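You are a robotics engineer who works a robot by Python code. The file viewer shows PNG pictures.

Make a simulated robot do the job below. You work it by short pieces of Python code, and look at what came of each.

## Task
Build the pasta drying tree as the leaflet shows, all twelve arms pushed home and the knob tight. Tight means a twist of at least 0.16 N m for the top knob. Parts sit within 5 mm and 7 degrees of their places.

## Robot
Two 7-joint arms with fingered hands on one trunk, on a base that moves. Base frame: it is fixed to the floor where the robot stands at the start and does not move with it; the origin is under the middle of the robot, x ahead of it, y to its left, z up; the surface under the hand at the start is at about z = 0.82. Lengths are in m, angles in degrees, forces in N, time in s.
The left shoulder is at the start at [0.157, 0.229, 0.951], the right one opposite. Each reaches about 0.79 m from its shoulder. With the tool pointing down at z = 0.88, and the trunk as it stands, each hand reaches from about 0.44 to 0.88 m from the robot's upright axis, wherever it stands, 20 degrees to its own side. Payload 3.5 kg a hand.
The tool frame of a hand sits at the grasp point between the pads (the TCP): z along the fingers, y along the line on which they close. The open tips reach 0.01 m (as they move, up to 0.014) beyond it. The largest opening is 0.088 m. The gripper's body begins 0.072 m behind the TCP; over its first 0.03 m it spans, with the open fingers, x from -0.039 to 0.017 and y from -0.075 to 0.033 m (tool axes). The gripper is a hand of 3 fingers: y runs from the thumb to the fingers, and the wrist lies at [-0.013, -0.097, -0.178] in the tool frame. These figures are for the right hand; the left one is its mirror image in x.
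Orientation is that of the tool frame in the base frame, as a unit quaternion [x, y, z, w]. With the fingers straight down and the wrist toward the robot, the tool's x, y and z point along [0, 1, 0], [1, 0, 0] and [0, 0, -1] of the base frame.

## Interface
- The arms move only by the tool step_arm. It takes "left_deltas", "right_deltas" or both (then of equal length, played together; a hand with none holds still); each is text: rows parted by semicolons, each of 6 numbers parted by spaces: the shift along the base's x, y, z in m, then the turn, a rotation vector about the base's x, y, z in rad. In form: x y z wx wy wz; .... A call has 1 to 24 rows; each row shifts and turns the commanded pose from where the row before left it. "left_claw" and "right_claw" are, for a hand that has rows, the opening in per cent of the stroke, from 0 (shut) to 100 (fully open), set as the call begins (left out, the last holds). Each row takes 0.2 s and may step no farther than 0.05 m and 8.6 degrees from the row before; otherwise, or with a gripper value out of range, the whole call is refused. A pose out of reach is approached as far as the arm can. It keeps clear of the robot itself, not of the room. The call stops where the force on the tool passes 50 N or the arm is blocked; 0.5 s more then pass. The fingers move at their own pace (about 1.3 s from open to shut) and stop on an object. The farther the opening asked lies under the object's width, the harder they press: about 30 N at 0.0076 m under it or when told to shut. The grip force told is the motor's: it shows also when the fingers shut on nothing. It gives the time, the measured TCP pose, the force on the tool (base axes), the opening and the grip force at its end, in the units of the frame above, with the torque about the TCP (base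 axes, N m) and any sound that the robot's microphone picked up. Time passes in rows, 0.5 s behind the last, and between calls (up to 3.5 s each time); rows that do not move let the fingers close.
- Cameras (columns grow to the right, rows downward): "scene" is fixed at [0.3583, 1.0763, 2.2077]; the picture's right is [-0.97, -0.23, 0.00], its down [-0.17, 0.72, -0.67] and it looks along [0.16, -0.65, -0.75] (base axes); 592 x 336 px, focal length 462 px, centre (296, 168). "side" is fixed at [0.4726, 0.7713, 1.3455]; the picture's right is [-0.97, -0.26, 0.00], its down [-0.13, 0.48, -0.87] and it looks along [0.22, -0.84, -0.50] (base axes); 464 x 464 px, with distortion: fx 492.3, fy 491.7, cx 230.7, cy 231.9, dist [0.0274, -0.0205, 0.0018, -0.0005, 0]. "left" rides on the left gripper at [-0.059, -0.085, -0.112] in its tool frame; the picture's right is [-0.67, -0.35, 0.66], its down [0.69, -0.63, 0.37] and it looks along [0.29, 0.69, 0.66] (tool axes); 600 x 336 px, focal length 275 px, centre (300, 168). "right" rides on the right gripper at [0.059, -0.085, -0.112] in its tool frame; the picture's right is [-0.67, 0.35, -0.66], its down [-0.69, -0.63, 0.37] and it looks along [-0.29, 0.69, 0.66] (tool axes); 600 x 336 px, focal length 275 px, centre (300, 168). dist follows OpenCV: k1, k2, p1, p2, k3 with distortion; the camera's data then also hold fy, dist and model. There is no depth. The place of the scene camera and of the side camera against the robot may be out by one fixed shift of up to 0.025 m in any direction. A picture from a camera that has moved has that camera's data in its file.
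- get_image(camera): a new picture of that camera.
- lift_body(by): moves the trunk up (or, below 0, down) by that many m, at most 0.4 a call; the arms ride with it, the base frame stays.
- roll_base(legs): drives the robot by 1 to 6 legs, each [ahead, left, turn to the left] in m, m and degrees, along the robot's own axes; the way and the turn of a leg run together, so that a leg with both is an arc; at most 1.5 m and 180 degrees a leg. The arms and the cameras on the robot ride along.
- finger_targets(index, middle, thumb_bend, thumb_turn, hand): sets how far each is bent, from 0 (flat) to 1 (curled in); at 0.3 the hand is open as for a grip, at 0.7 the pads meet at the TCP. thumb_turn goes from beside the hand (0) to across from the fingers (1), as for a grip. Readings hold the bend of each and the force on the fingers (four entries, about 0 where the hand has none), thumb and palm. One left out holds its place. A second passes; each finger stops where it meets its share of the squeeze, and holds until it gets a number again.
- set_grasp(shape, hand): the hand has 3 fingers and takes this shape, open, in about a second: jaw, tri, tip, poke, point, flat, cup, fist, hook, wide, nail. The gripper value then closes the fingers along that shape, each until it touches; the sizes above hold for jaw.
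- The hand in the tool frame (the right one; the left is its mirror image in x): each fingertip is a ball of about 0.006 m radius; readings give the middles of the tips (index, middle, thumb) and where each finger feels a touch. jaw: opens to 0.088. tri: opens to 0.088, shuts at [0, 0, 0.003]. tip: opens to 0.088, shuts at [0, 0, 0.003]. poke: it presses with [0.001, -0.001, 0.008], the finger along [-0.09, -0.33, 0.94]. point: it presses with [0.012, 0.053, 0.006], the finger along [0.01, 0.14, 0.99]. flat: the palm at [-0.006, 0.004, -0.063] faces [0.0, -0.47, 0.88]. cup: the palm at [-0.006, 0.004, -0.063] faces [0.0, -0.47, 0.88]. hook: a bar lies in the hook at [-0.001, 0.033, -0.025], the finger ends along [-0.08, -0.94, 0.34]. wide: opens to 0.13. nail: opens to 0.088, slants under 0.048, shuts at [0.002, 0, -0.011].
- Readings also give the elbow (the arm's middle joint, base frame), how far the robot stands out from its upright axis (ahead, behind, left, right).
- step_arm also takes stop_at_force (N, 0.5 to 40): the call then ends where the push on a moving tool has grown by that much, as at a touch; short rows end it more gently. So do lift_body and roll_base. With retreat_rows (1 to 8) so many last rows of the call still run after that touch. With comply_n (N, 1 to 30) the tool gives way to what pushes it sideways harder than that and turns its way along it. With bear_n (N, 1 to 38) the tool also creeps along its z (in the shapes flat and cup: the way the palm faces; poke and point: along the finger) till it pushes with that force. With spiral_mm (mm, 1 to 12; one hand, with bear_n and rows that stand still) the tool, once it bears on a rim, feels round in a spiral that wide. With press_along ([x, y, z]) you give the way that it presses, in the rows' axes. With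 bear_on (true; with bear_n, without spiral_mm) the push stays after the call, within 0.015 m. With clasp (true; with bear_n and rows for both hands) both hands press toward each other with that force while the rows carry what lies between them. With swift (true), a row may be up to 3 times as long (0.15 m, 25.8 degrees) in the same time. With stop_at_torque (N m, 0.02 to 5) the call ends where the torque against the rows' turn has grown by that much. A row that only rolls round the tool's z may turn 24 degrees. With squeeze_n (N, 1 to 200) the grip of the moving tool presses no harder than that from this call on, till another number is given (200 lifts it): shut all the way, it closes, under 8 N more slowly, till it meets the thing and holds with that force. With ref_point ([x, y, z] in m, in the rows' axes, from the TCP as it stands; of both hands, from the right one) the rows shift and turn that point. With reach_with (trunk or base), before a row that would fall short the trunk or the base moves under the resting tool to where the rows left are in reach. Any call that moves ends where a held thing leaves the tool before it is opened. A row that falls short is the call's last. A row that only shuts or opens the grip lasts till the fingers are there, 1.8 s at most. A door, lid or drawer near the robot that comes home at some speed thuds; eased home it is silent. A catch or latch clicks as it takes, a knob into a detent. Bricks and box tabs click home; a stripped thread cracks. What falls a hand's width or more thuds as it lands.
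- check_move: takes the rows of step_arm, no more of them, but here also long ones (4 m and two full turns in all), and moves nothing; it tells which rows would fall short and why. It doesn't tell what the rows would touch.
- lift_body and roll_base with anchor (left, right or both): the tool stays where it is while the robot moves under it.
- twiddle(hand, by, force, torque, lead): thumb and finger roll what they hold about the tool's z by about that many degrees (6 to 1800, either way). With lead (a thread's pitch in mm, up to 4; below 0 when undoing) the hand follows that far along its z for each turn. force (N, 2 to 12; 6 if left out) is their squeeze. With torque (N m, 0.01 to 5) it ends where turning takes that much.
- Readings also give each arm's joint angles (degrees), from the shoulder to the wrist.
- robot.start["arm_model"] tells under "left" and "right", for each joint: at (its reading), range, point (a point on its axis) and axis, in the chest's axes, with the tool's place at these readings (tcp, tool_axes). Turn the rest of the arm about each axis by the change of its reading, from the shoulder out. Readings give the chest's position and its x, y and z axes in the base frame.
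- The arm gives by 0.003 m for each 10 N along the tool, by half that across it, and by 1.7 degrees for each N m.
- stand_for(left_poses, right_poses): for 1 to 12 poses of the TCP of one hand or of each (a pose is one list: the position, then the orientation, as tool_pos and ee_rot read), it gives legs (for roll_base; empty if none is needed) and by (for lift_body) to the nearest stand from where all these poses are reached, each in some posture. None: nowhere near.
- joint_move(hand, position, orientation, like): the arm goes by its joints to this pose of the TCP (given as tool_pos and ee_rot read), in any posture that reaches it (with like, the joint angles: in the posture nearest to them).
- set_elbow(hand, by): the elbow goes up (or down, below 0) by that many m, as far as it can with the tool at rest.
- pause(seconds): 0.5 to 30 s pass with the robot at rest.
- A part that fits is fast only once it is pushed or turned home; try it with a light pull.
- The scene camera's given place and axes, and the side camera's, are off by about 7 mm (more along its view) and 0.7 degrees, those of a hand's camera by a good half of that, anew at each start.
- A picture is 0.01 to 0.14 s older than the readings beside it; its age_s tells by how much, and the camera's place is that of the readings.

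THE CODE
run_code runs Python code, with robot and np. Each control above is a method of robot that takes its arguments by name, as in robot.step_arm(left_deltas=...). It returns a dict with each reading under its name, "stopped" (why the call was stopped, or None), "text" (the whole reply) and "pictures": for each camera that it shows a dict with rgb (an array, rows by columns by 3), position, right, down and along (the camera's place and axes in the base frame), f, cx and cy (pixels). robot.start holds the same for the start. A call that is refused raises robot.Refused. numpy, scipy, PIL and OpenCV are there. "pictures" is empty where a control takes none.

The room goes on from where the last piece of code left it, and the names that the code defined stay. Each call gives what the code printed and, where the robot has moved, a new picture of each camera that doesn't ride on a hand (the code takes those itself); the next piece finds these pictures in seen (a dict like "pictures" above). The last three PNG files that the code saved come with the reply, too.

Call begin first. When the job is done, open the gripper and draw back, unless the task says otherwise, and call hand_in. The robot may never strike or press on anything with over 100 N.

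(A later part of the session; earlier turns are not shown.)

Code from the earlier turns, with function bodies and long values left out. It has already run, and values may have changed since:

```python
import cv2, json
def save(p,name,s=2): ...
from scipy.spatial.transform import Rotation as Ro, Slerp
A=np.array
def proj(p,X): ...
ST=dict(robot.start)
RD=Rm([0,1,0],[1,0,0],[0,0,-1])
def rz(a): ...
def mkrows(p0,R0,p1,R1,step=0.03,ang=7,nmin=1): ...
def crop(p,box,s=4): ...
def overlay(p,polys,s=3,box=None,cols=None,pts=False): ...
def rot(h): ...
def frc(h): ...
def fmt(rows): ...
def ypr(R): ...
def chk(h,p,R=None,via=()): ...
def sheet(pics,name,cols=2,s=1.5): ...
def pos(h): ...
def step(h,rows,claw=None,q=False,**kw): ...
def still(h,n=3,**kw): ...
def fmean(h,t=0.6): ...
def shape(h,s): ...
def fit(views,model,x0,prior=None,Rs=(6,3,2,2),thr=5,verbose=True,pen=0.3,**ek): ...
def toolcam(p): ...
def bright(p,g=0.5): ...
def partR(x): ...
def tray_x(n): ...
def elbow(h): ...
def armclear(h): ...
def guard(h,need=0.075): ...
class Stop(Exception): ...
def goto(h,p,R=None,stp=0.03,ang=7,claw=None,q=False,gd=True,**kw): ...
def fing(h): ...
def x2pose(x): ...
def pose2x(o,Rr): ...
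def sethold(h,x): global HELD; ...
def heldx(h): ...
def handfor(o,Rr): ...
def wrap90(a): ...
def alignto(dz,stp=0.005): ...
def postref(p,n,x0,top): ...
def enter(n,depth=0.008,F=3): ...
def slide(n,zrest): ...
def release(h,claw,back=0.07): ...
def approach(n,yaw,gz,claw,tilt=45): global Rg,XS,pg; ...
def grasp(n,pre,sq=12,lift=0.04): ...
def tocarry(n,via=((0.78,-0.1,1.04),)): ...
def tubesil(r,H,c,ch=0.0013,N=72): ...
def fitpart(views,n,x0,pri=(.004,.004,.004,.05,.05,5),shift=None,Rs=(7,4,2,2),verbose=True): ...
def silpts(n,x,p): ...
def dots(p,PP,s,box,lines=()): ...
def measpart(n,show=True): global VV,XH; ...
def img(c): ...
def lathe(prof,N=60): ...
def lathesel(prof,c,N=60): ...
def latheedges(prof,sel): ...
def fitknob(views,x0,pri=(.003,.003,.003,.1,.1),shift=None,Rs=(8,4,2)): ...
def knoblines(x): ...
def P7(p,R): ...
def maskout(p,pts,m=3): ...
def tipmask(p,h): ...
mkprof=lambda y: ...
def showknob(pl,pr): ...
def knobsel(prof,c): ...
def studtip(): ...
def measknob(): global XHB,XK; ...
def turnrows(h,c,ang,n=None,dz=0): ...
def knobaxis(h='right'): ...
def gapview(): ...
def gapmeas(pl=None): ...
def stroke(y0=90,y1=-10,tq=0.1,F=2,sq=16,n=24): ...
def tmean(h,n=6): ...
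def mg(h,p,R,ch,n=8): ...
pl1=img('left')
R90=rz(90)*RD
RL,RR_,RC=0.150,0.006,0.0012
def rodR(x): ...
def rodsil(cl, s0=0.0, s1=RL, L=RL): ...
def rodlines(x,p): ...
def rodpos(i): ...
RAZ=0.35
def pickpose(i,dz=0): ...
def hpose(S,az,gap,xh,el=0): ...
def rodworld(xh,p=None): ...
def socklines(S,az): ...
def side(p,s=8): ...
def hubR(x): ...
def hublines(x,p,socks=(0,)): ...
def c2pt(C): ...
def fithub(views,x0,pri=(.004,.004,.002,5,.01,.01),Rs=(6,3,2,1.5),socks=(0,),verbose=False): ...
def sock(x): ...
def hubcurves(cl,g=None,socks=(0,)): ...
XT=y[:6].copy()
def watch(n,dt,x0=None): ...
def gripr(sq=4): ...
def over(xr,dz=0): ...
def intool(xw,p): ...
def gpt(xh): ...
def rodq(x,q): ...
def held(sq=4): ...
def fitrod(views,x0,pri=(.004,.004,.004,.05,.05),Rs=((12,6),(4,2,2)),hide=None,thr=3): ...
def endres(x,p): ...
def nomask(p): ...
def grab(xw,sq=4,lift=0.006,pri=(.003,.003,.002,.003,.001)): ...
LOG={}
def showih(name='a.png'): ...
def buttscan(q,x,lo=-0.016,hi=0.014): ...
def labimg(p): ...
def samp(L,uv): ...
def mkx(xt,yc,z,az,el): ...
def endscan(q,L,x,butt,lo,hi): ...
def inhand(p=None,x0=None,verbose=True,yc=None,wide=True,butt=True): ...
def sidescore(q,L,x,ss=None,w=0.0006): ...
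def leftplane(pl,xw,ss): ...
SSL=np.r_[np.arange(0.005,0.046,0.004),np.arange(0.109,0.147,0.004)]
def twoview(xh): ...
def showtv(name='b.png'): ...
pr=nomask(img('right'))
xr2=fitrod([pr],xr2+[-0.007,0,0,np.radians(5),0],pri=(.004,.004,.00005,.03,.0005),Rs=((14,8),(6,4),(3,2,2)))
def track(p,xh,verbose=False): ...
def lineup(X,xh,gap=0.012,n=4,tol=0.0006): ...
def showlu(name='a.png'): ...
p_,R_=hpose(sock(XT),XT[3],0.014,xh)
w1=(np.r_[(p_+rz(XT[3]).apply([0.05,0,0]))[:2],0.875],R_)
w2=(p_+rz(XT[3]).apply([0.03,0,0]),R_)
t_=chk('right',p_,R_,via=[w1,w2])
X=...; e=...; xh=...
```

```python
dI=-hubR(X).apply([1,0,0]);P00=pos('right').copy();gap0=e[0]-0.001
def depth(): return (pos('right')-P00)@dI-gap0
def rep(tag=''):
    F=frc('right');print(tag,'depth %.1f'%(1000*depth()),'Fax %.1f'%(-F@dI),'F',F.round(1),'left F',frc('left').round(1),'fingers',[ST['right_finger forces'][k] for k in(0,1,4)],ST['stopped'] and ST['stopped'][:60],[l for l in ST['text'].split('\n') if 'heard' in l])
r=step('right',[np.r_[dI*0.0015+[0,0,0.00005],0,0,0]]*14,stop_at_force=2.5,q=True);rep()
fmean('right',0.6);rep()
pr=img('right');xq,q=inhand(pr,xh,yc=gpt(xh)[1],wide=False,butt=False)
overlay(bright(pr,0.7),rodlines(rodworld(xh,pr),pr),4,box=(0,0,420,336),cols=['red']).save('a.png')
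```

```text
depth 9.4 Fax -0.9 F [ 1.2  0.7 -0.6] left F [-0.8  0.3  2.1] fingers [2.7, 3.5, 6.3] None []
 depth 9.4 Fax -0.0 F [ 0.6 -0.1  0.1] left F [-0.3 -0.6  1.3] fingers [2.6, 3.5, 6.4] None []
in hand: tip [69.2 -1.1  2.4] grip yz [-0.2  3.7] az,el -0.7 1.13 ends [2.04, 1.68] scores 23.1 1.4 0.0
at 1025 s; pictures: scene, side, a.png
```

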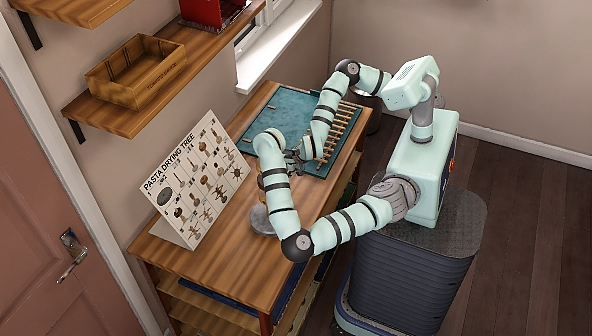

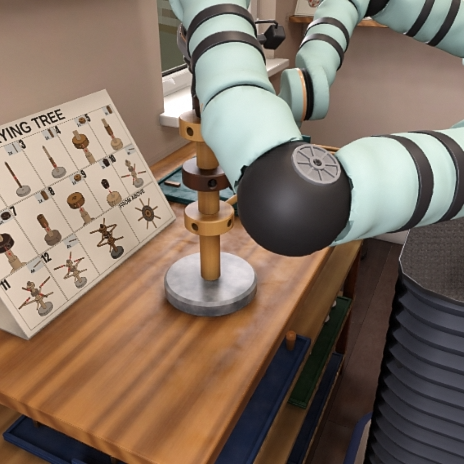

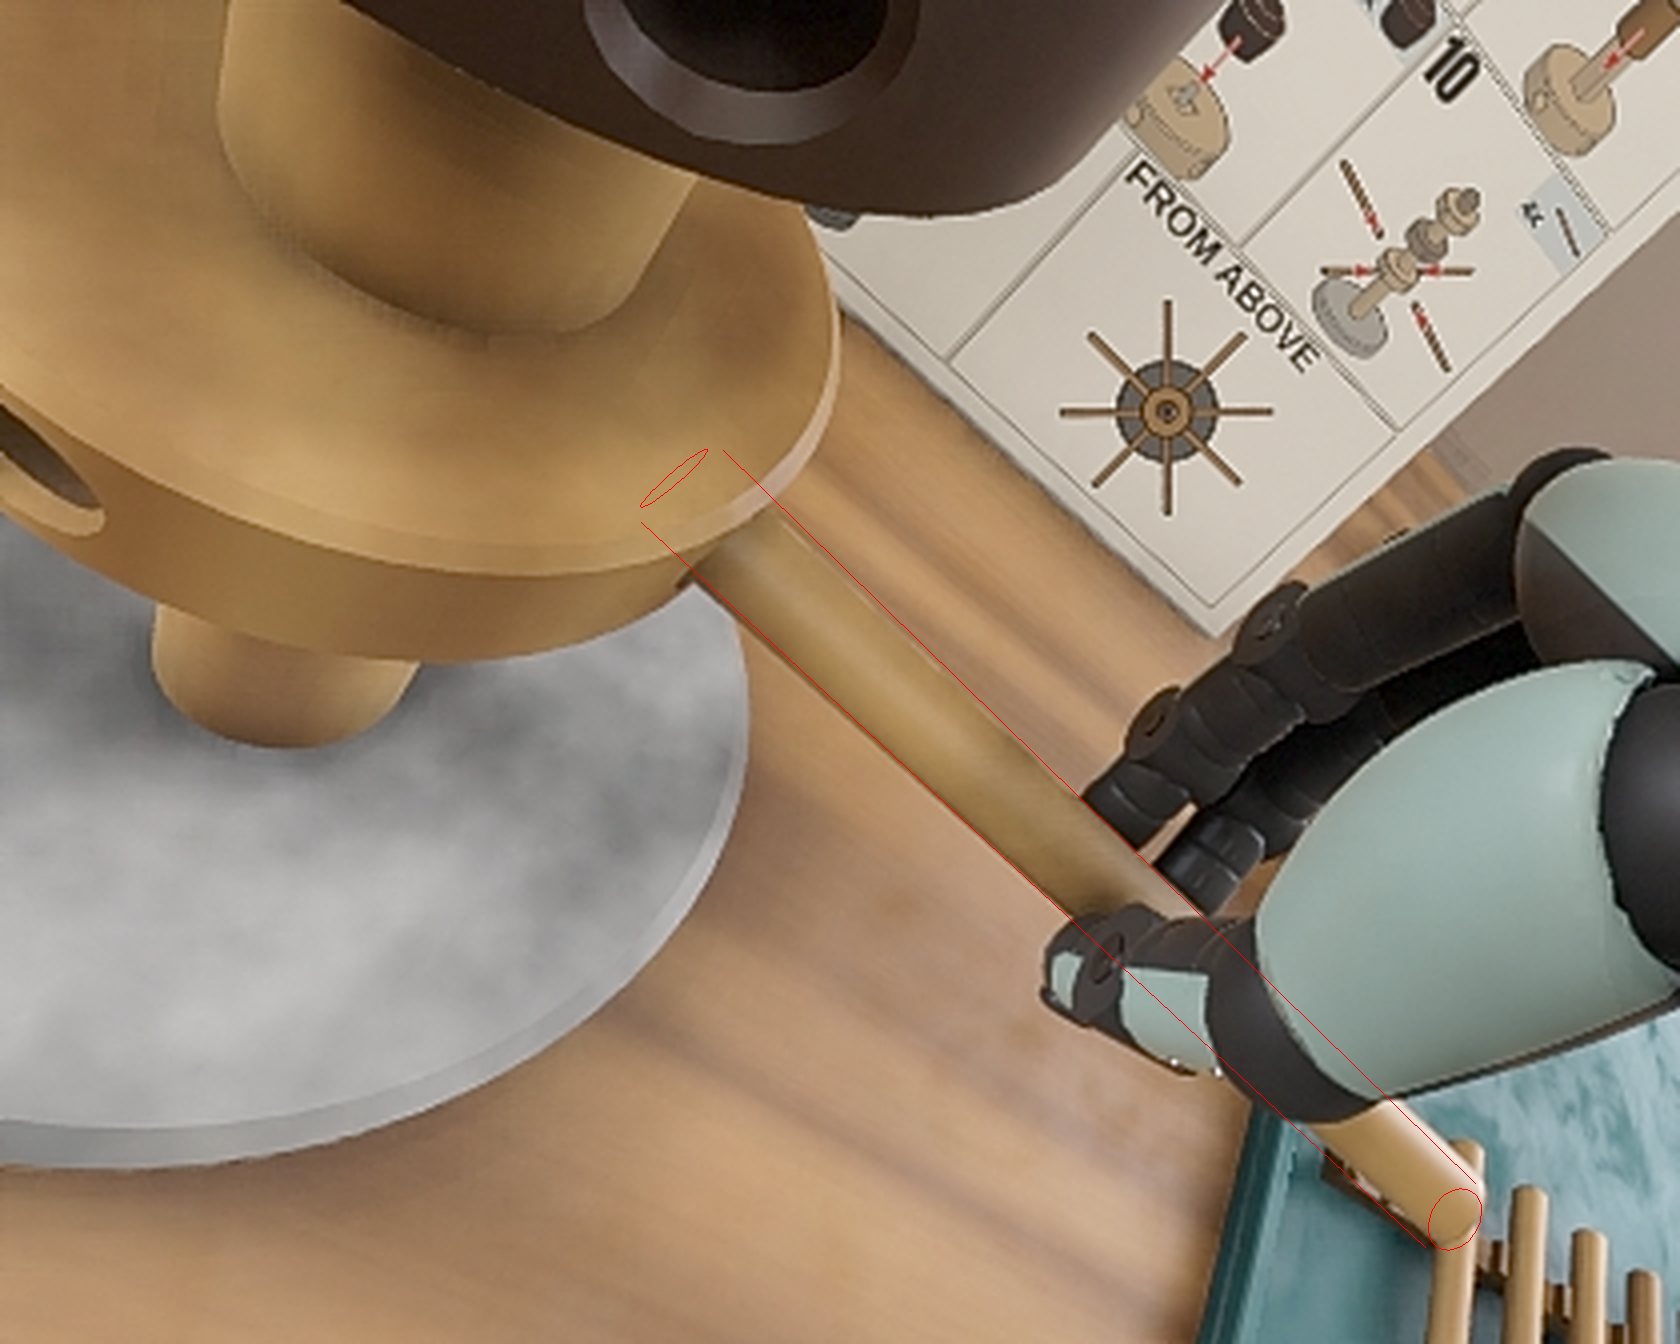

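```python
for k in range(11):
    r=step('right',[np.r_[dI*0.001,0,0,0]]*2+[np.zeros(6)]*2,q=True);rep()
    if -frc('right')@dI>3.0: break
pr=img('right')
overlay(bright(pr,0.7),rodlines(rodworld(xh,pr),pr),3,box=(0,0,420,336),cols=['red']).save('a.png')
```

```text
depth 11.1 Fax -0.3 F [0.5 0.2 0.7] left F [-0.  -0.4  1.5] fingers [2.8, 3.3, 6.3] None []
 depth 12.9 Fax -0.1 F [-0.7  0.2 -0.2] left F [1.  0.4 2.5] fingers [3.4, 2.7, 6.1] None []
 depth 14.9 Fax -0.7 F [0.4 0.7 0.3] left F [ 0.  -0.7  1.9] fingers [3.4, 2.7, 6.3] None []
 depth 16.9 Fax 0.8 F [-0.  -0.8  0.4] left F [ 0.2 -0.6  1.2] fingers [3.2, 2.9, 6.3] None []
 depth 18.9 Fax -0.1 F [-0.1  0.1  0.9] left F [ 0.7 -0.3  0.6] fingers [3.0, 3.1, 6.0] None []
 depth 20.6 Fax -0.9 F [ 1.4  0.8 -0.5] left F [ 0.  -0.2  1.4] fingers [3.0, 3.1, 6.2] None []
 depth 22.4 Fax -0.2 F [0.8 0.1 0. ] left F [-0.4 -0.5  1.2] fingers [2.9, 3.1, 6.2] None []
 depth 23.9 Fax 0.5 F [-0.3 -0.5  0.3] left F [0.2 1.3 0.2] fingers [3.1, 3.2, 6.0] None []
 depth 25.9 Fax 3.8 F [-0.8 -3.7 -0.1] left F [0.2 1.2 1.9] fingers [3.0, 3.0, 5.9] None []
at 1033 s; pictures: scene, side, a.png
```

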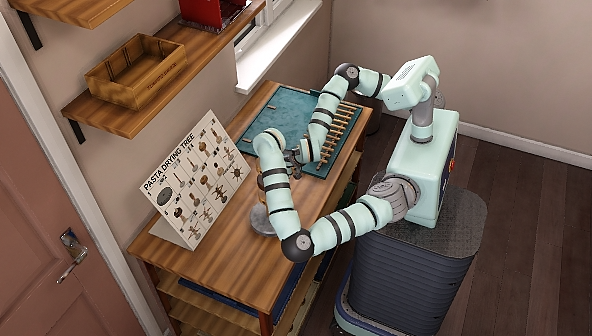

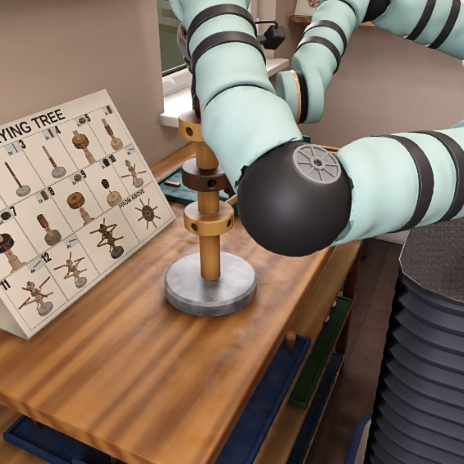

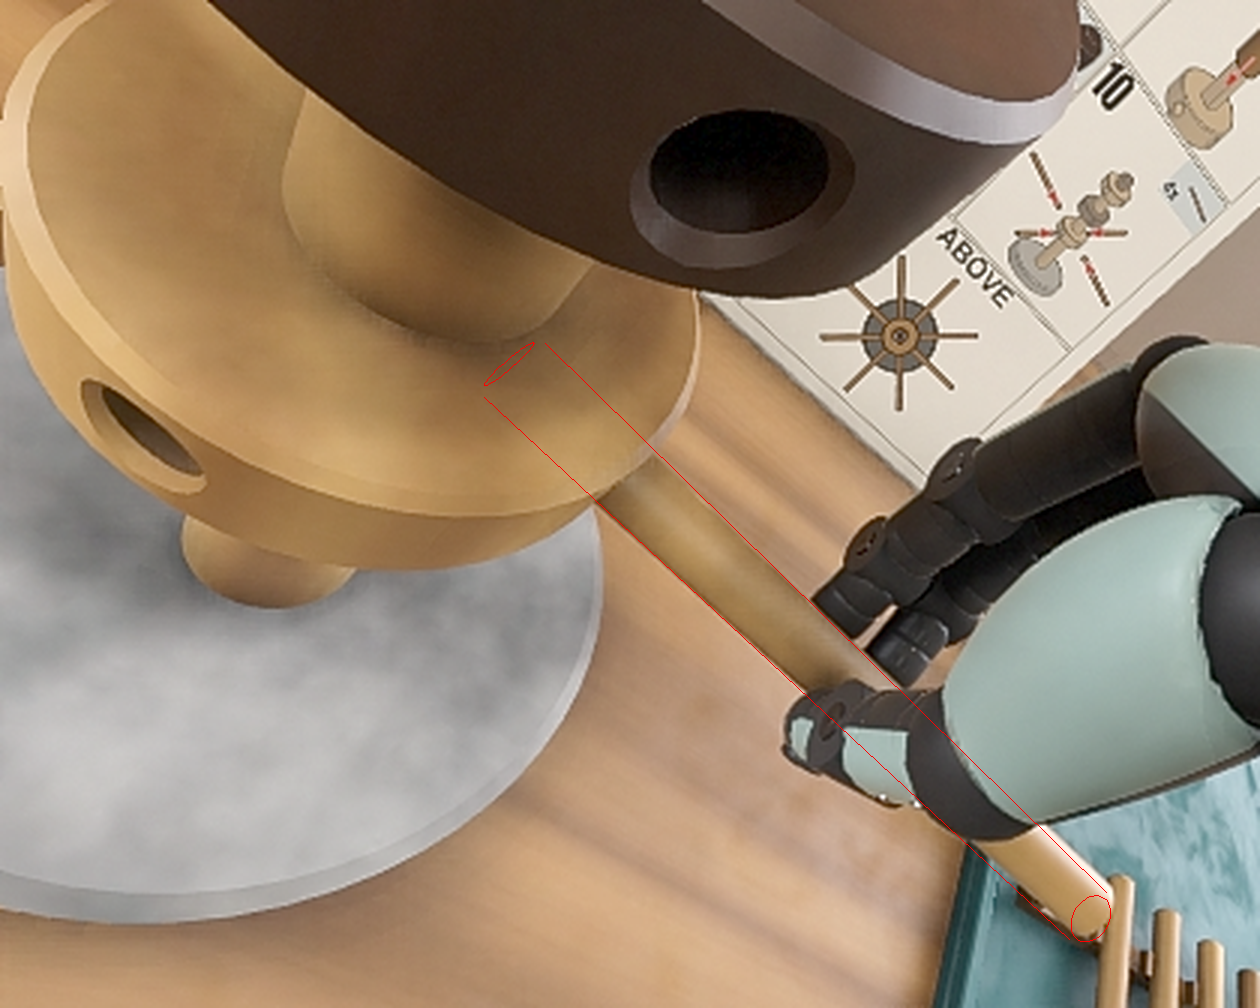

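```python
def buttpx(p=None):
    p=p or img('right');q=toolcam(p);s,c=endscan(q,labimg(q),xh,True,-0.004,0.011);return round(s*1000,2)
print('butt',buttpx())
for k in range(3):
    r=step('right',[np.r_[dI*0.001,0,0,0]]+[np.zeros(6)]*2,q=True);rep('push');print('   butt',buttpx())
    if -frc('right')@dI>7.5: break
for k in range(6):
    r=step('right',[np.r_[-dI*0.001,0,0,0]]*2+[np.zeros(6)]*2,q=True);rep('pull');print('   butt',buttpx())
    if frc('right')@dI>2.5: break
```

```text
butt -0.75
push depth 27.1 Fax 2.3 F [-1.  -2.2 -0.5] left F [0.9 0.8 0.4] fingers [2.2, 2.1, 4.4] None []
   butt 1.5
push depth 27.8 Fax 2.8 F [ 0.4 -2.9 -0.9] left F [-0.2  0.2  1. ] fingers [2.0, 2.1, 4.4] None []
   butt 2.75
push depth 28.8 Fax 2.1 F [ 0.2 -2.1 -0.2] left F [0.5 1.  0.5] fingers [2.4, 2.5, 4.8] None []
   butt 2.5
pull depth 27.0 Fax 0.2 F [-0.3 -0.2  1.7] left F [ 0.2 -0.8  1.6] fingers [2.2, 1.1, 3.2] None []
   butt -1.5
pull depth 25.5 Fax -3.0 F [0.2 3.  1.8] left F [ 0.3 -1.   1.8] fingers [2.3, 1.7, 4.1] None []
   butt -3.25
at 1037 s; pictures: scene, side
```

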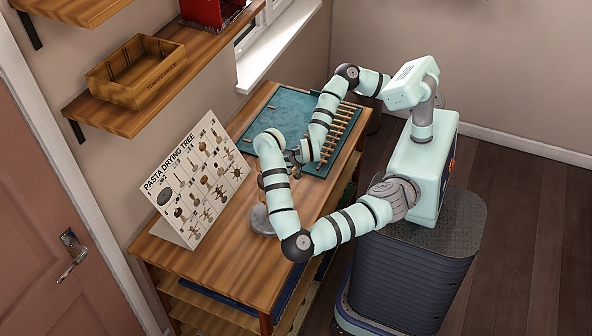

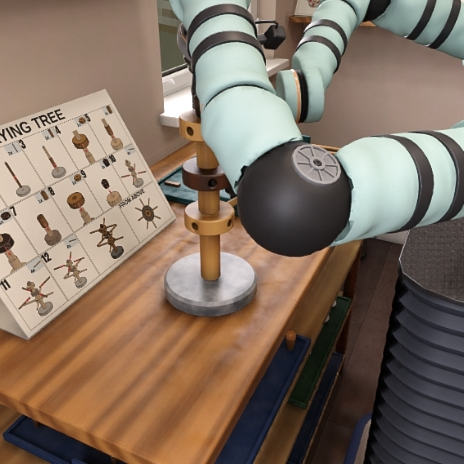

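```python
still('right',2,claw=45,q=True)
dO=-dI;Rk=rz(X[3]+180)*RD;C0=X[:3].copy()
goto('right',pos('right')+[0,0,0.025]+dO*0.01,stp=0.008,stop_at_force=3,q=True)
pk_=C0+dO*(0.166+0.035+0.03)+[0,0,0.03];print(chk('right',pk_,Rk,via=[(pos('right')+dO*0.05,rot('right'))]))
goto('right',pos('right')+dO*0.05,q=True);goto('right',pk_,Rk)
shape('right','fist');fing('right')
pr=img('right');pl=img('left');sheet([pr,pl],'a.png',2,1.6)
```

```text
every row is in reach
right t=1045 pos [ 0.6245 -0.0091  0.9897] ypr [82.4 -0.1 -0.1] F [ 0.3  0.3 -0.6] T [ 0.   -0.02  0.01] open 0.0392 grip 0.0 q [98, 54, -80, 110, 117, -53, 4] | stops so far: 1
   elbow [ 0.525 -0.374  1.203] clear 0.261
  tips [[0.0043, -0.006, -0.0436], [-0.0083, -0.0074, -0.0431], [0.0161, 0.0189, -0.0175]] F [0.0, 0.1, 0.0, 0.0] touch [[0.0067, 0.0032, 0.0058], [-0.0035, 0.0026, 0.0079], [-0.0004, -0.0064, 0.0067]]
at 1047 s; pictures: scene, side, a.png
```

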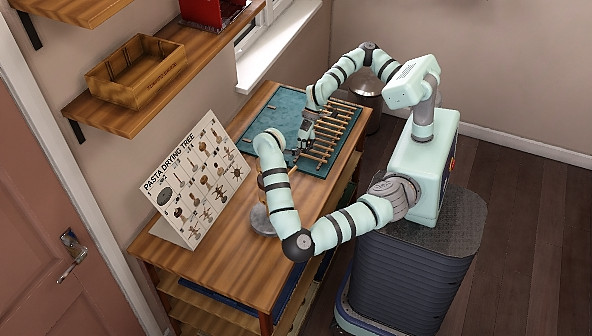

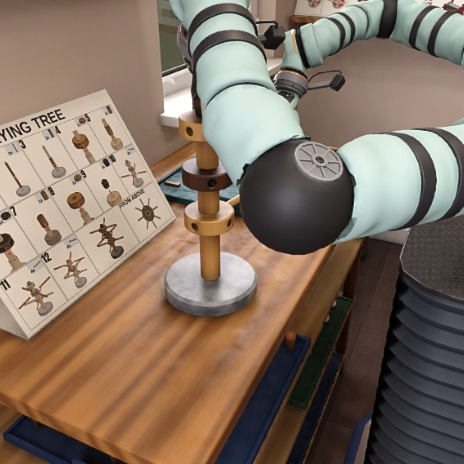

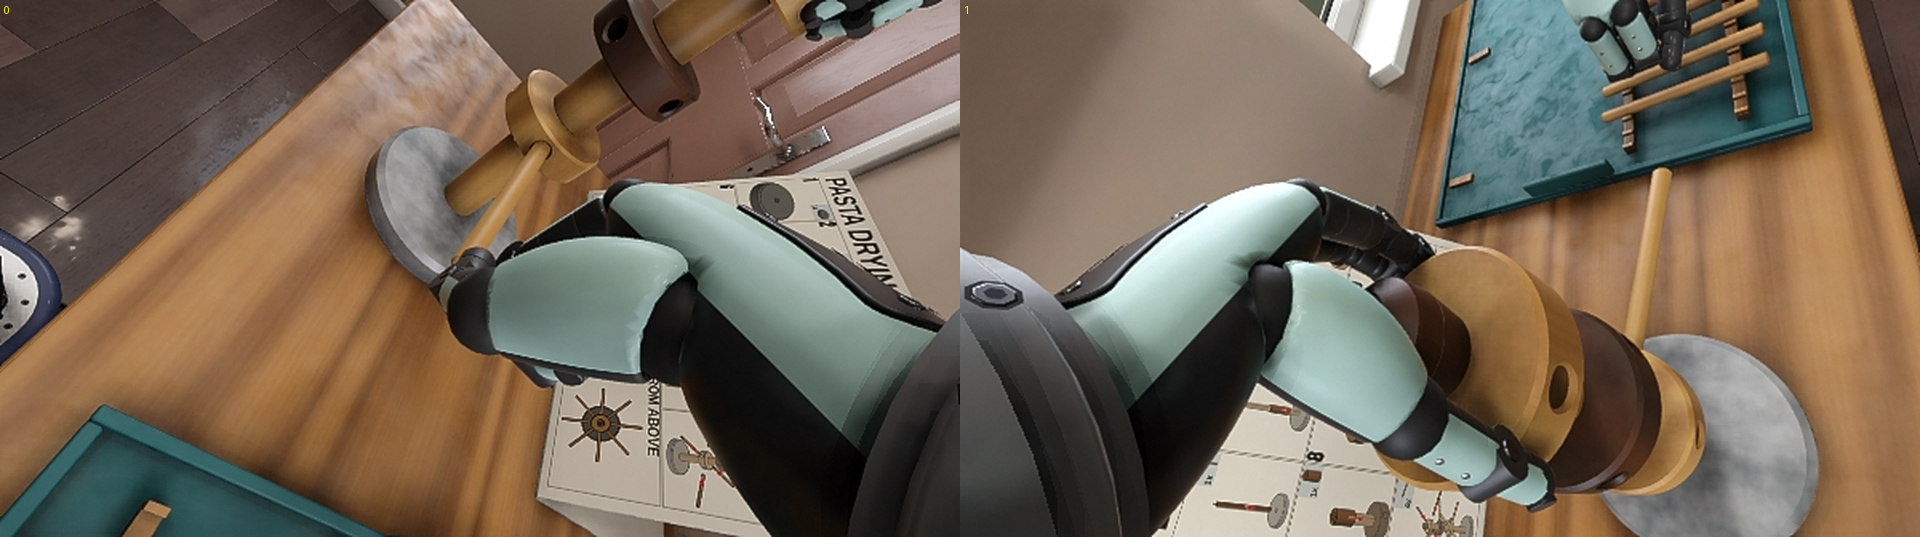

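```python
def armfit(pl,X,socks=()):
    """left view: butt of the arm along the socket's axis, and hub shift"""
    Rh=hubR(X);d=Rh.apply([1,0,0]);xw=np.r_[X[:3]+d*0.016,np.arctan2(d[1],d[0]),np.arcsin(d[2])]
    nn,xl,y,sc=leftplane(pl,xw,np.arange(0.06,0.14,0.005));s,c=endscan(nomask(pl),labimg(pl),xl,True,-0.008,0.008)
    xl2=xl.copy();xl2[:3]+=rodR(xl).apply([s,0,0]);P,T=rodsil(rodR(xl2).inv().apply(pl['position']-xl2[:3]));k=P[:,0]>RL-0.002
    ds=fit([nomask(pl)],lambda y,p:(xl2[:3]+rodR(xl2).apply(P[k]+[y[0],0,0]),rodR(xl2).apply(T[k])),[0.],prior=[.01],Rs=(2,1.5),verbose=False,thr=2)[0]
    return s+ds,xl
def regist(a,b,box):
    g=lambda p:cv2.GaussianBlur(p['rgb'][box[1]:box[3],box[0]:box[2]].astype(np.float32).mean(2),(0,0),0.8)
    M=np.eye(2,3,dtype=np.float32);cv2.findTransformECC(g(a),g(b),M,cv2.MOTION_TRANSLATION,(3,60,1e-5));return M[:,2].round(2)
pk_=C0+dO*(0.166+0.035+0.012);pk_[2]=C0[2]-0.043
goto('right',pk_+dO*0.008,Rk,stp=0.015,stop_at_force=3)
pl0=img('left');print(armfit(pl0,X)[0]*1000)
r=step('right',[np.r_[dI*0.002,0,0,0]]*15,stop_at_force=2,q=True)
def rep2():
    pl=img('left');pl['position']=pl0['position'];pl['right'],pl['down'],pl['along']=pl0['right'],pl0['down'],pl0['along']
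    F=frc('right');print('radius %.1f'%(1000*(pos('right')-C0)@dO),'Fax %.1f'%(F@dO),'F',F.round(1),'left F',frc('left').round(1),'hub px',regist(pl0,pl,(438,215,468,300)),'top px',regist(pl0,pl,(350,190,400,280)),'rod px',regist(pl0,pl,(430,109,446,125)),[l for l in ST['text'].split('\n') if 'heard' in l]);return pl
rep2()
for k in range(12):
    r=step('right',[np.r_[dI*0.001,0,0,0]]+[np.zeros(6)]*2,q=True);pl=rep2()
    if frc('right')@dO>14: break
fing('right');pr=img('right');sheet([pr,pl],'a.png',2,1.6)
step('right',[np.r_[dO*0.004,0,0,0]]*5,q=True);pl1=rep2();print(armfit(pl1,X)[0]*1000)
```

```text
right t=1050 pos [0.625  0.0008 0.9169] ypr [82.3  0.   0.1] F [ 0.2 -1.2 -0.2] T [ 0.01  0.03 -0.04] open 0.0000 grip 0.1 q [92, 49, -84, 108, 105, -46, 5] | stops so far: 1
   elbow [ 0.537 -0.362  1.163] clear 0.200
-2.611800906830019
right t=1054 pos [0.629  0.0295 0.919 ] ypr [82.3 -0.1  0. ] F [ 0.  -2.9  0. ] T [ 0.04 -0.02 -0.01] open 0.0805 grip 0.1 q [93, 44, -84, 104, 104, -46, 7] STOPPED: stopped in row 15 (right hand): the force on the tool changed by as much as was asked; the commanded pose now lies on the row's line, as far along as the tool got | stops so far: 1
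Traceback (most recent call last):
  File "code152", line 18, in <module>
    rep2()
    ~~~~^^
  File "code152", line 17, in rep2
    F=frc('right');print('radius %.1f'%(1000*(pos('right')-C0)@dO),'Fax %.1f'%(F@dO),'F',F.round(1),'left F',frc('left').round(1),'hub px',regist(pl0,pl,(438,215,468,300)),'top px',regist(pl0,pl,(350,190,400,280)),'rod px',regist(pl0,pl,(430,109,446,125)),[l for l in ST['text'].split('\n') if 'heard' in l]);return pl
                                                                                                                                                                                                                               ~~~~~~^^^^^^^^^^^^^^^^^^^^^^^^^^
  File "code152", line 10, in regist
    M=np.eye(2,3,dtype=np.float32);cv2.findTransformECC(g(a),g(b),M,cv2.MOTION_TRANSLATION,(3,60,1e-5));return M[:,2].round(2)
                                   ~~~~~~~~~~~~~~~~~~~~^^^^^^^^^^^^^^^^^^^^^^^^^^^^^^^^^^^^^^^^^^^^^^^^
cv2.error: OpenCV(4.12.0) /io/opencv/modules/video/src/ecc.cpp:574: error: (-7:Iterations do not converge) NaN encountered. in function 'findTransformECC'
at 1054 s; pictures: scene, side
```

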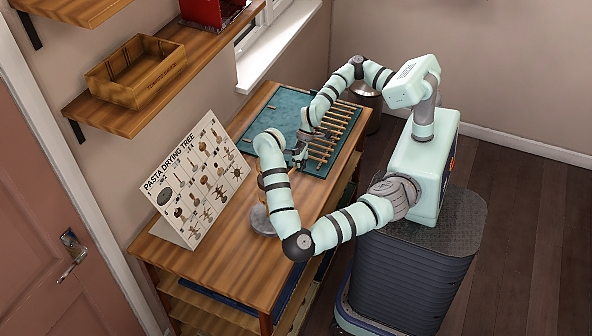

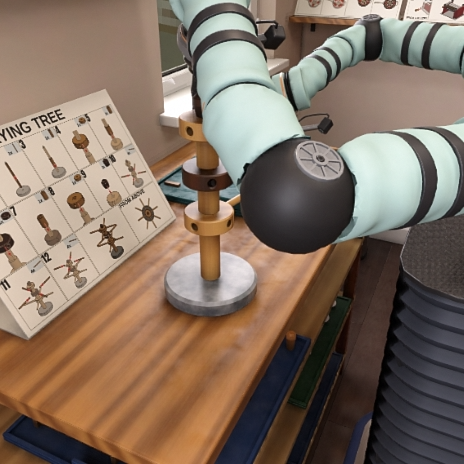

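```python
pl=img('left');pr=img('right');fing('right');print((pos('right')-C0)@dO,frc('right'))
sheet([crop(bright(pl0,0.7),(390,50,490,230),6),crop(bright(pl,0.7),(390,50,490,230),6)],'a.png',2,1);save(bright(pr,0.7),'b.png',2)
```

```text
tips [[0.0045, -0.005, -0.0492], [-0.0078, -0.0057, -0.0482], [0.0152, 0.0154, -0.0158]] F [2.1, 1.4, 0.0, 0.0] touch [[0.0051, 0.0266, -0.0389], [-0.0037, 0.0269, -0.037], None]
0.19233527364185476 [ 0.0471 -2.9424  0.    ]
at 1054 s; pictures: a.png, b.png
```

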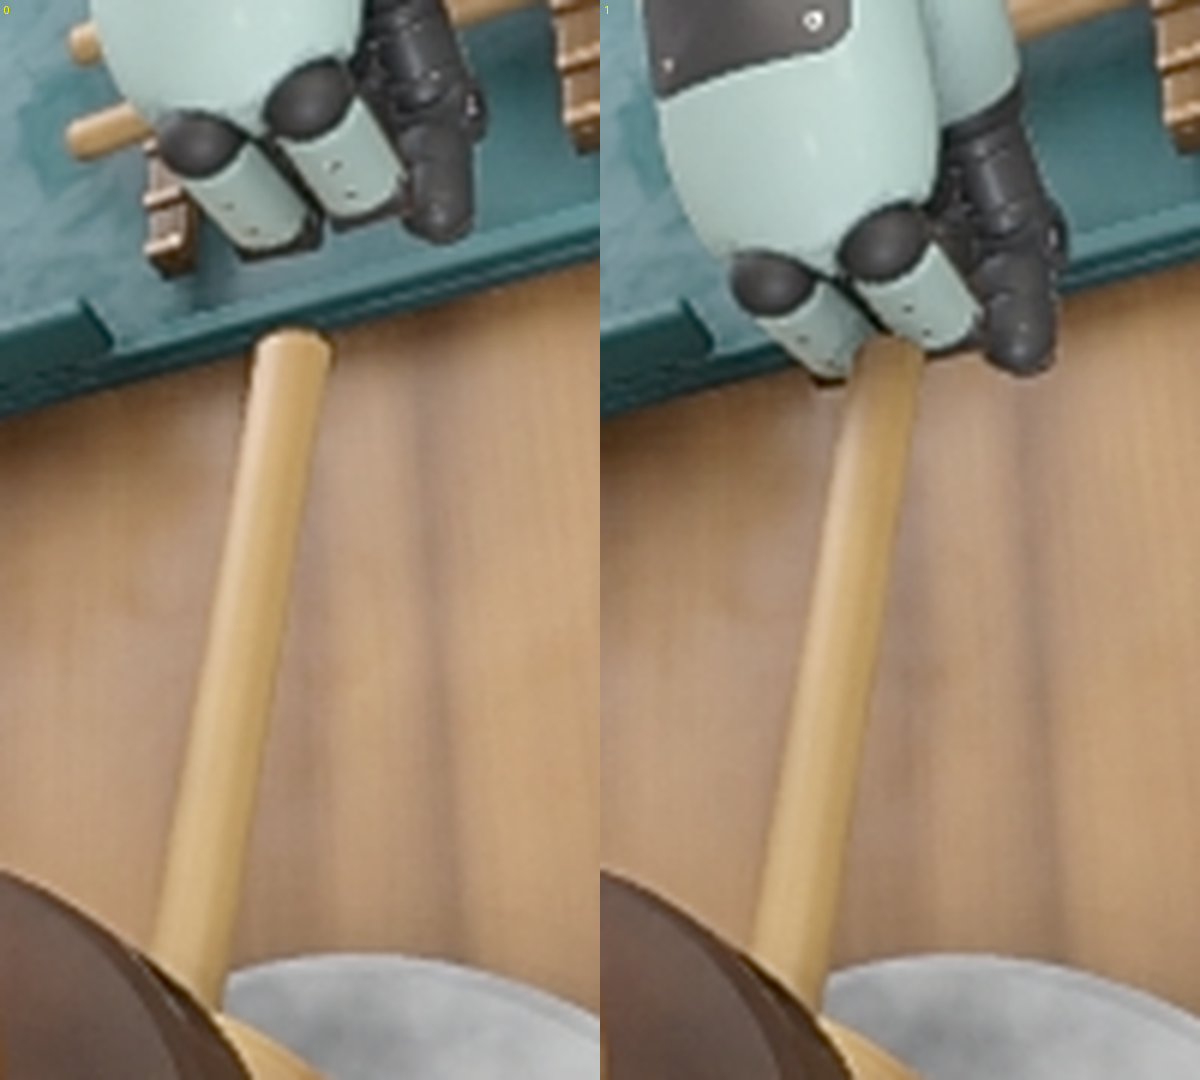

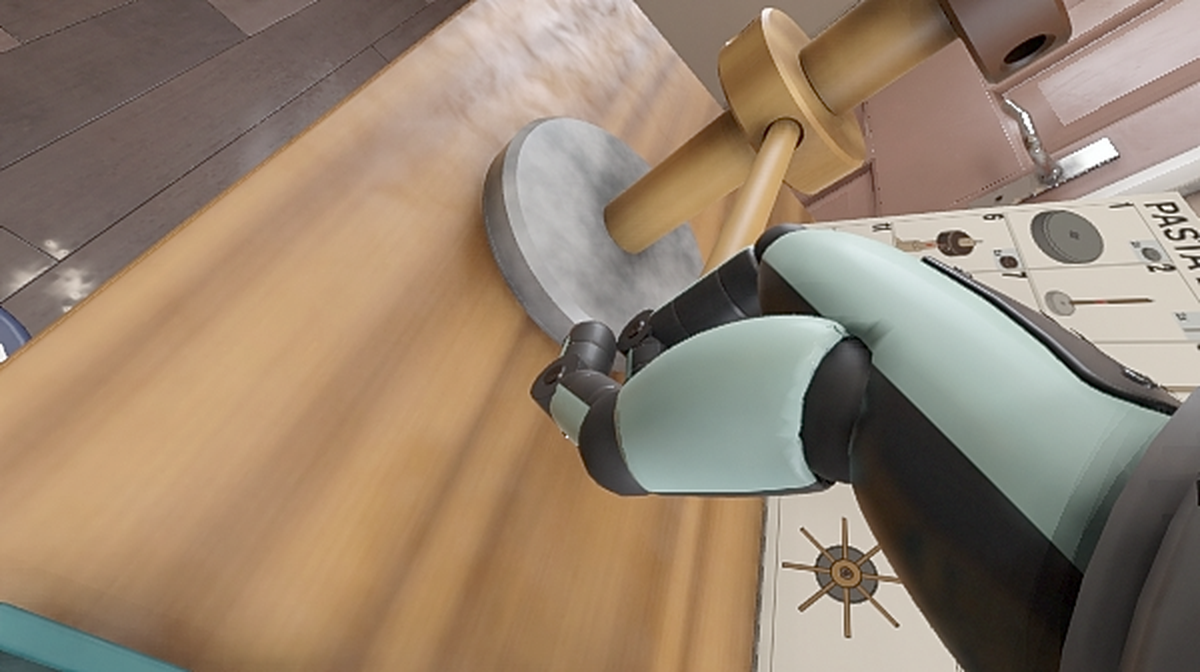

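```python
def regist(a,b,box):
    g=lambda p:cv2.GaussianBlur(p['rgb'][box[1]:box[3],box[0]:box[2]].astype(np.float32).mean(2),(0,0),0.8)
    M=np.eye(2,3,dtype=np.float32)
    try: cv2.findTransformECC(g(a),g(b),M,cv2.MOTION_TRANSLATION,(3,60,1e-5))
    except cv2.error: return None
    return M[:,2].round(2)
def rep2():
    pl=img('left');pl['position']=pl0['position'];pl['right'],pl['down'],pl['along']=pl0['right'],pl0['down'],pl0['along']
    F=frc('right');print('radius %.1f'%(1000*(pos('right')-C0)@dO),'Fax %.1f'%(F@dO),'F',F.round(1),'left F',frc('left').round(1),'hub px',regist(pl0,pl,(425,200,468,300)),'top px',regist(pl0,pl,(350,190,400,280)),'base px',regist(pl0,pl,(470,200,545,330)),[l for l in ST['text'].split('\n') if 'heard' in l]);return pl
for k in range(14):
    r=step('right',[np.r_[dI*0.001,0,0,0]]+[np.zeros(6)]*2,q=True);pl=rep2()
    if frc('right')@dO>14: break
fing('right');fing('left')
step('right',[np.r_[dO*0.004,0,0,0]]*9,q=True);pl1=rep2();print(armfit(pl0,X)[0]*1000,armfit(pl1,X)[0]*1000)
sheet([crop(bright(p,0.7),(390,50,490,230),6) for p in(pl0,pl,pl1)],'a.png',3,1)
```

```text
radius 191.7 Fax 4.0 F [-0.9 -3.9  0.8] left F [0.2 1.4 0.5] hub px [0.21 0.13] top px [0.61 0.02] base px [-0.01  0.17] []
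radius 191.1 Fax 4.8 F [-1.2 -4.7  0.2] left F [-0.2  2.2 -0.3] hub px [0.2  0.26] top px [0.67 0.2 ] base px [0.06 0.24] []
radius 190.7 Fax 7.8 F [-1.4 -7.7  0.8] left F [0.5 2.6 0.5] hub px [0.29 0.43] top px [0.72 0.5 ] base px [0.12 0.35] []
radius 190.4 Fax 12.3 F [ -1.6 -12.2   1. ] left F [-0.4  4.6 -1. ] hub px [0.39 0.62] top px [0.74 1.14] base px [0.37 0.5 ] []
radius 189.8 Fax 13.6 F [ -2.7 -13.3  -0.3] left F [ 0.7  4.5 -0.3] hub px [0.45 0.68] top px [0.7  1.51] base px [0.43 0.48] []
radius 189.1 Fax 14.0 F [ -2.  -13.9   0.5] left F [ 0.5  5.3 -0.5] hub px [0.43 0.81] top px [0.72 1.7 ] base px [0.56 0.59] []
  tips [[0.0039, -0.0051, -0.049], [-0.0073, -0.0056, -0.0495], [0.0152, 0.0154, -0.0158]] F [13.0, 5.0, 0.0, 0.2] touch [[0.0042, 0.0248, -0.0393], [-0.0043, 0.026, -0.0381], None]
  tips [[-0.0046, 0.037, 0.0041], [0.0098, 0.0378, 0.004], [0.0004, -0.049, 0.0014]] F [9.2, 5.1, 17.8, 0.0] touch [[-0.0033, 0.0333, 0.0048], [0.0085, 0.0353, 0.0043], [0.0002, -0.044, -0.0107]]
radius 224.2 Fax 0.6 F [-0.7 -0.5 -0.6] left F [ 0.3 -0.6 -0.4] hub px [0.59 0.38] top px [1.33 0.86] base px [0.15 0.36] []
-2.611800906830019 -3.4397890444536894
at 1061 s; pictures: scene, side, a.png
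```

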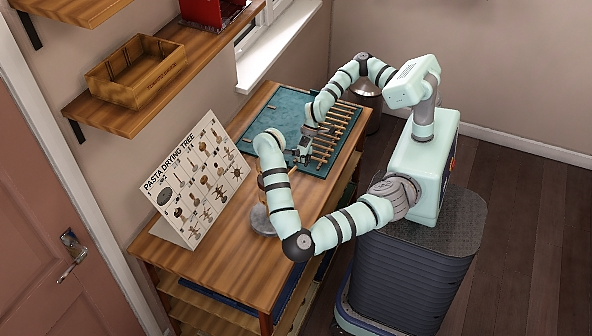

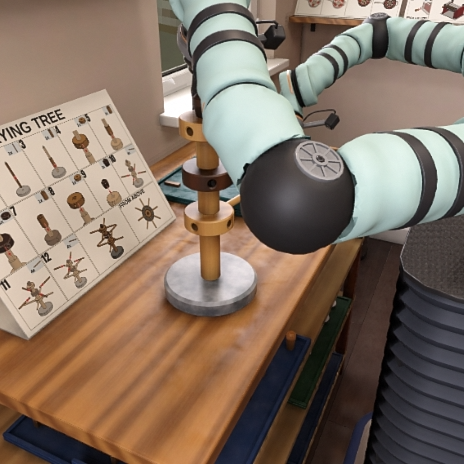

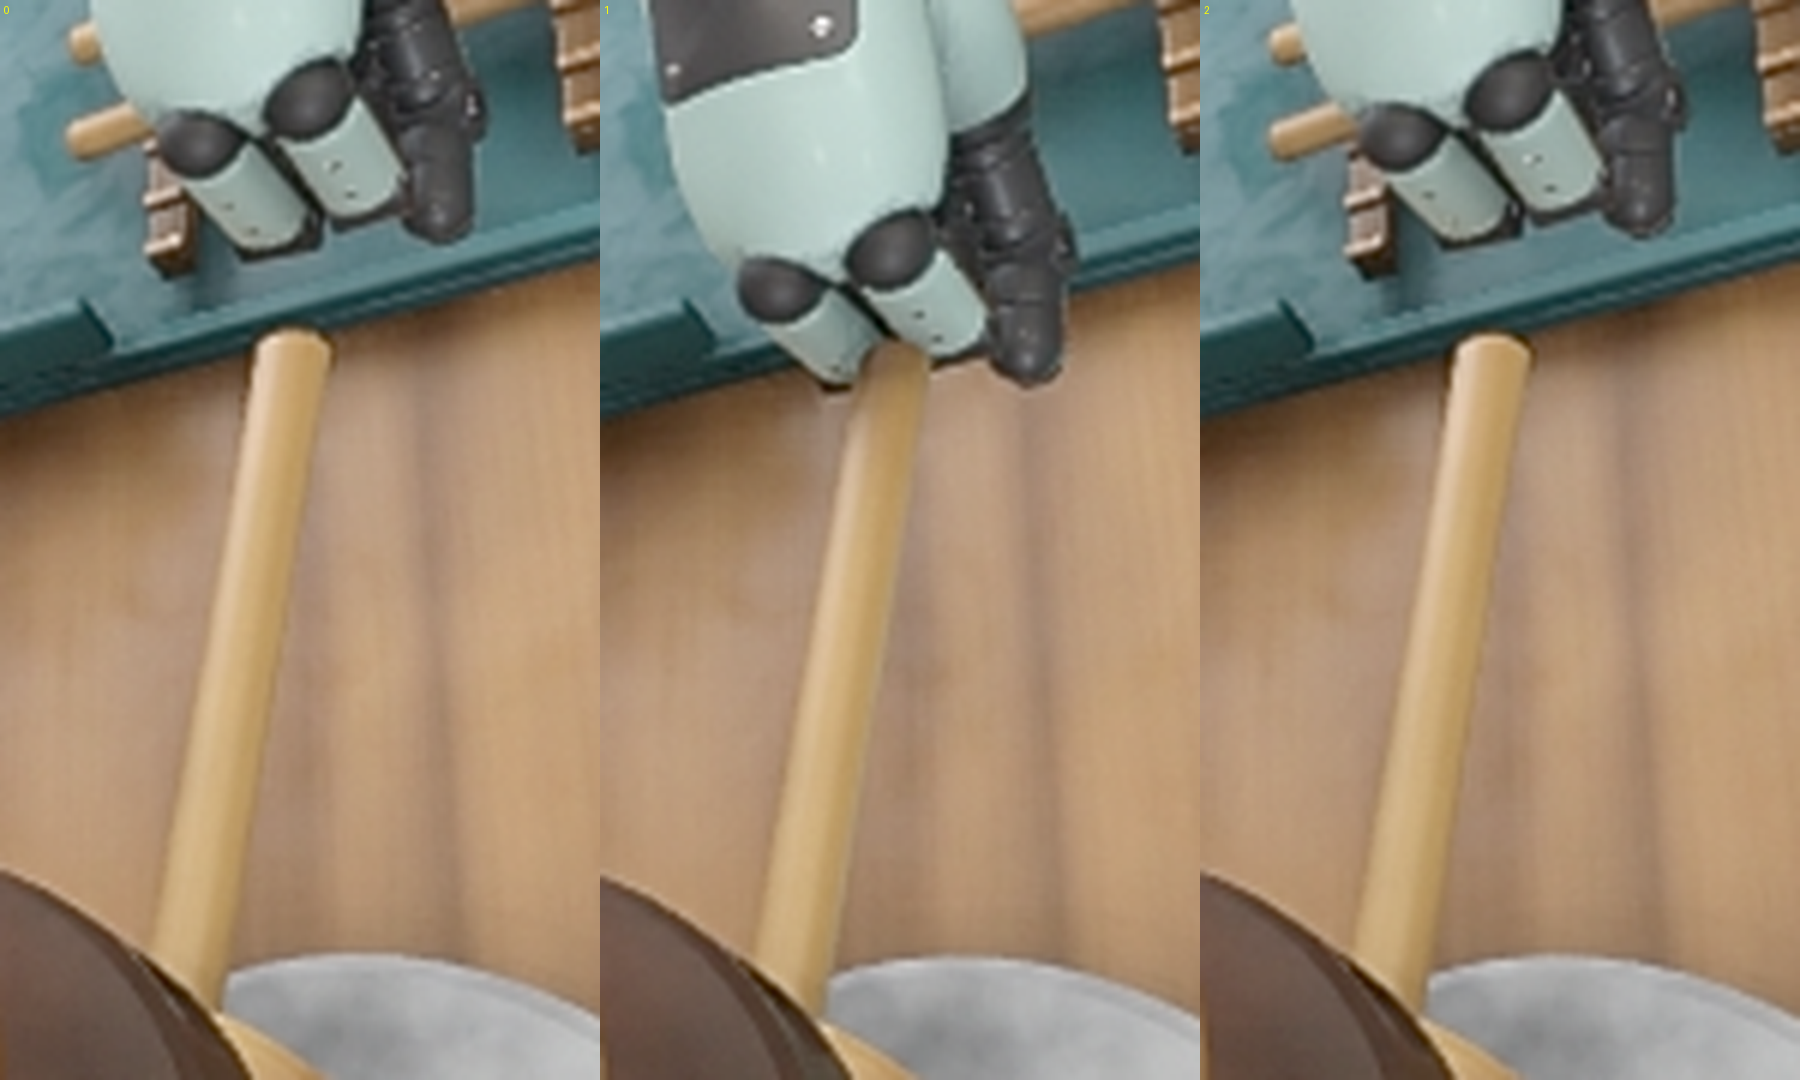

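```python
def pickpose(i,dz=0):
    return over(np.r_[rodpos(i),np.radians(RAZ),0],dz)
p_,R_=pickpose(1,0.07)
goto('right',pos('right')+[0,-0.02,0.02],q=True);shape('right','tri');print(chk('right',p_,R_));goto('right',p_,R_,claw=26)
def hubctr():
    tp=A(ST['left_fingertips']);return pos('left')+rot('left').apply([0.001,0.5*(tp[:2,1].mean()+tp[2,1])+0.001,0])
def lturnrows(c0,c1,ang,n):
    o=pos('left')-c0;P=[c0+(A(c1)-c0)*k/n+rz(ang*k/n).apply(o) for k in range(n+1)]
    return [np.r_[P[k+1]-P[k],0,0,np.radians(ang/n)] for k in range(n)]
c0=hubctr();c1=np.r_[0.656,0.218,c0[2]];print(c0)
rows=lturnrows(c0,c1,-90,18);print(robot.check_move(left_deltas=fmt(rows))['text'].split('\n')[0])
still('left',3,claw=0,squeeze_n=24);fing('left');pa=img('left')
r=step('left',rows[:4],stop_at_torque=1.2);pb=img('left');fing('left')
sheet([pa,pb],'a.png',2,1.6)
```

```text
every row is in reach
right t=1064 pos [ 0.6449 -0.1094  0.9186] ypr [90.1 -0.2  0.4] F [ 0.5 -0.3 -0.3] T [-0.03 -0.01  0.03] open 0.0284 grip 0.7 q [81, 63, -76, 105, 127, -57, -25] | stops so far: 1
   elbow [ 0.486 -0.433  1.15 ] clear 0.196
[0.6517 0.2206 1.1146]
every row is in reach
left t=1065 pos [0.654  0.2161 1.1148] ypr [-51.    0.3  -0.2] F [-0.   0.2  2. ] T [0.   0.04 0.03] open 0.0784 grip 24.2 q [69, 76, -27, 111, -108, 95, 153] | stops so far: 1
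  tips [[-0.0049, 0.0382, 0.0037], [0.009, 0.0388, 0.0039], [-0.0014, -0.0482, 0.0019]] F [16.8, 8.7, 26.1, 0.1] touch [[-0.0041, 0.0351, 0.0045], [0.0091, 0.0365, 0.0044], [-0.0009, -0.0423, -0.0096]]
left t=1067 pos [0.6524 0.2144 1.1154] ypr [-70.1  -0.1   0.1] F [-2.8 -0.7  4.5] T [-0.09 -0.12  0.56] open 0.0783 grip 24.1 q [71, 73, -29, 104, -99, 99, 129] | stops so far: 1
  tips [[-0.0036, 0.0359, 0.0039], [0.0092, 0.0393, 0.0032], [-0.0053, -0.0443, 0.0032]] F [13.5, 9.8, 26.1, 0.1] touch [[-0.0029, 0.033, 0.004], [0.0093, 0.0354, 0.0026], [-0.0035, -0.0393, -0.0085]]
at 1067 s; pictures: scene, side, a.png
```

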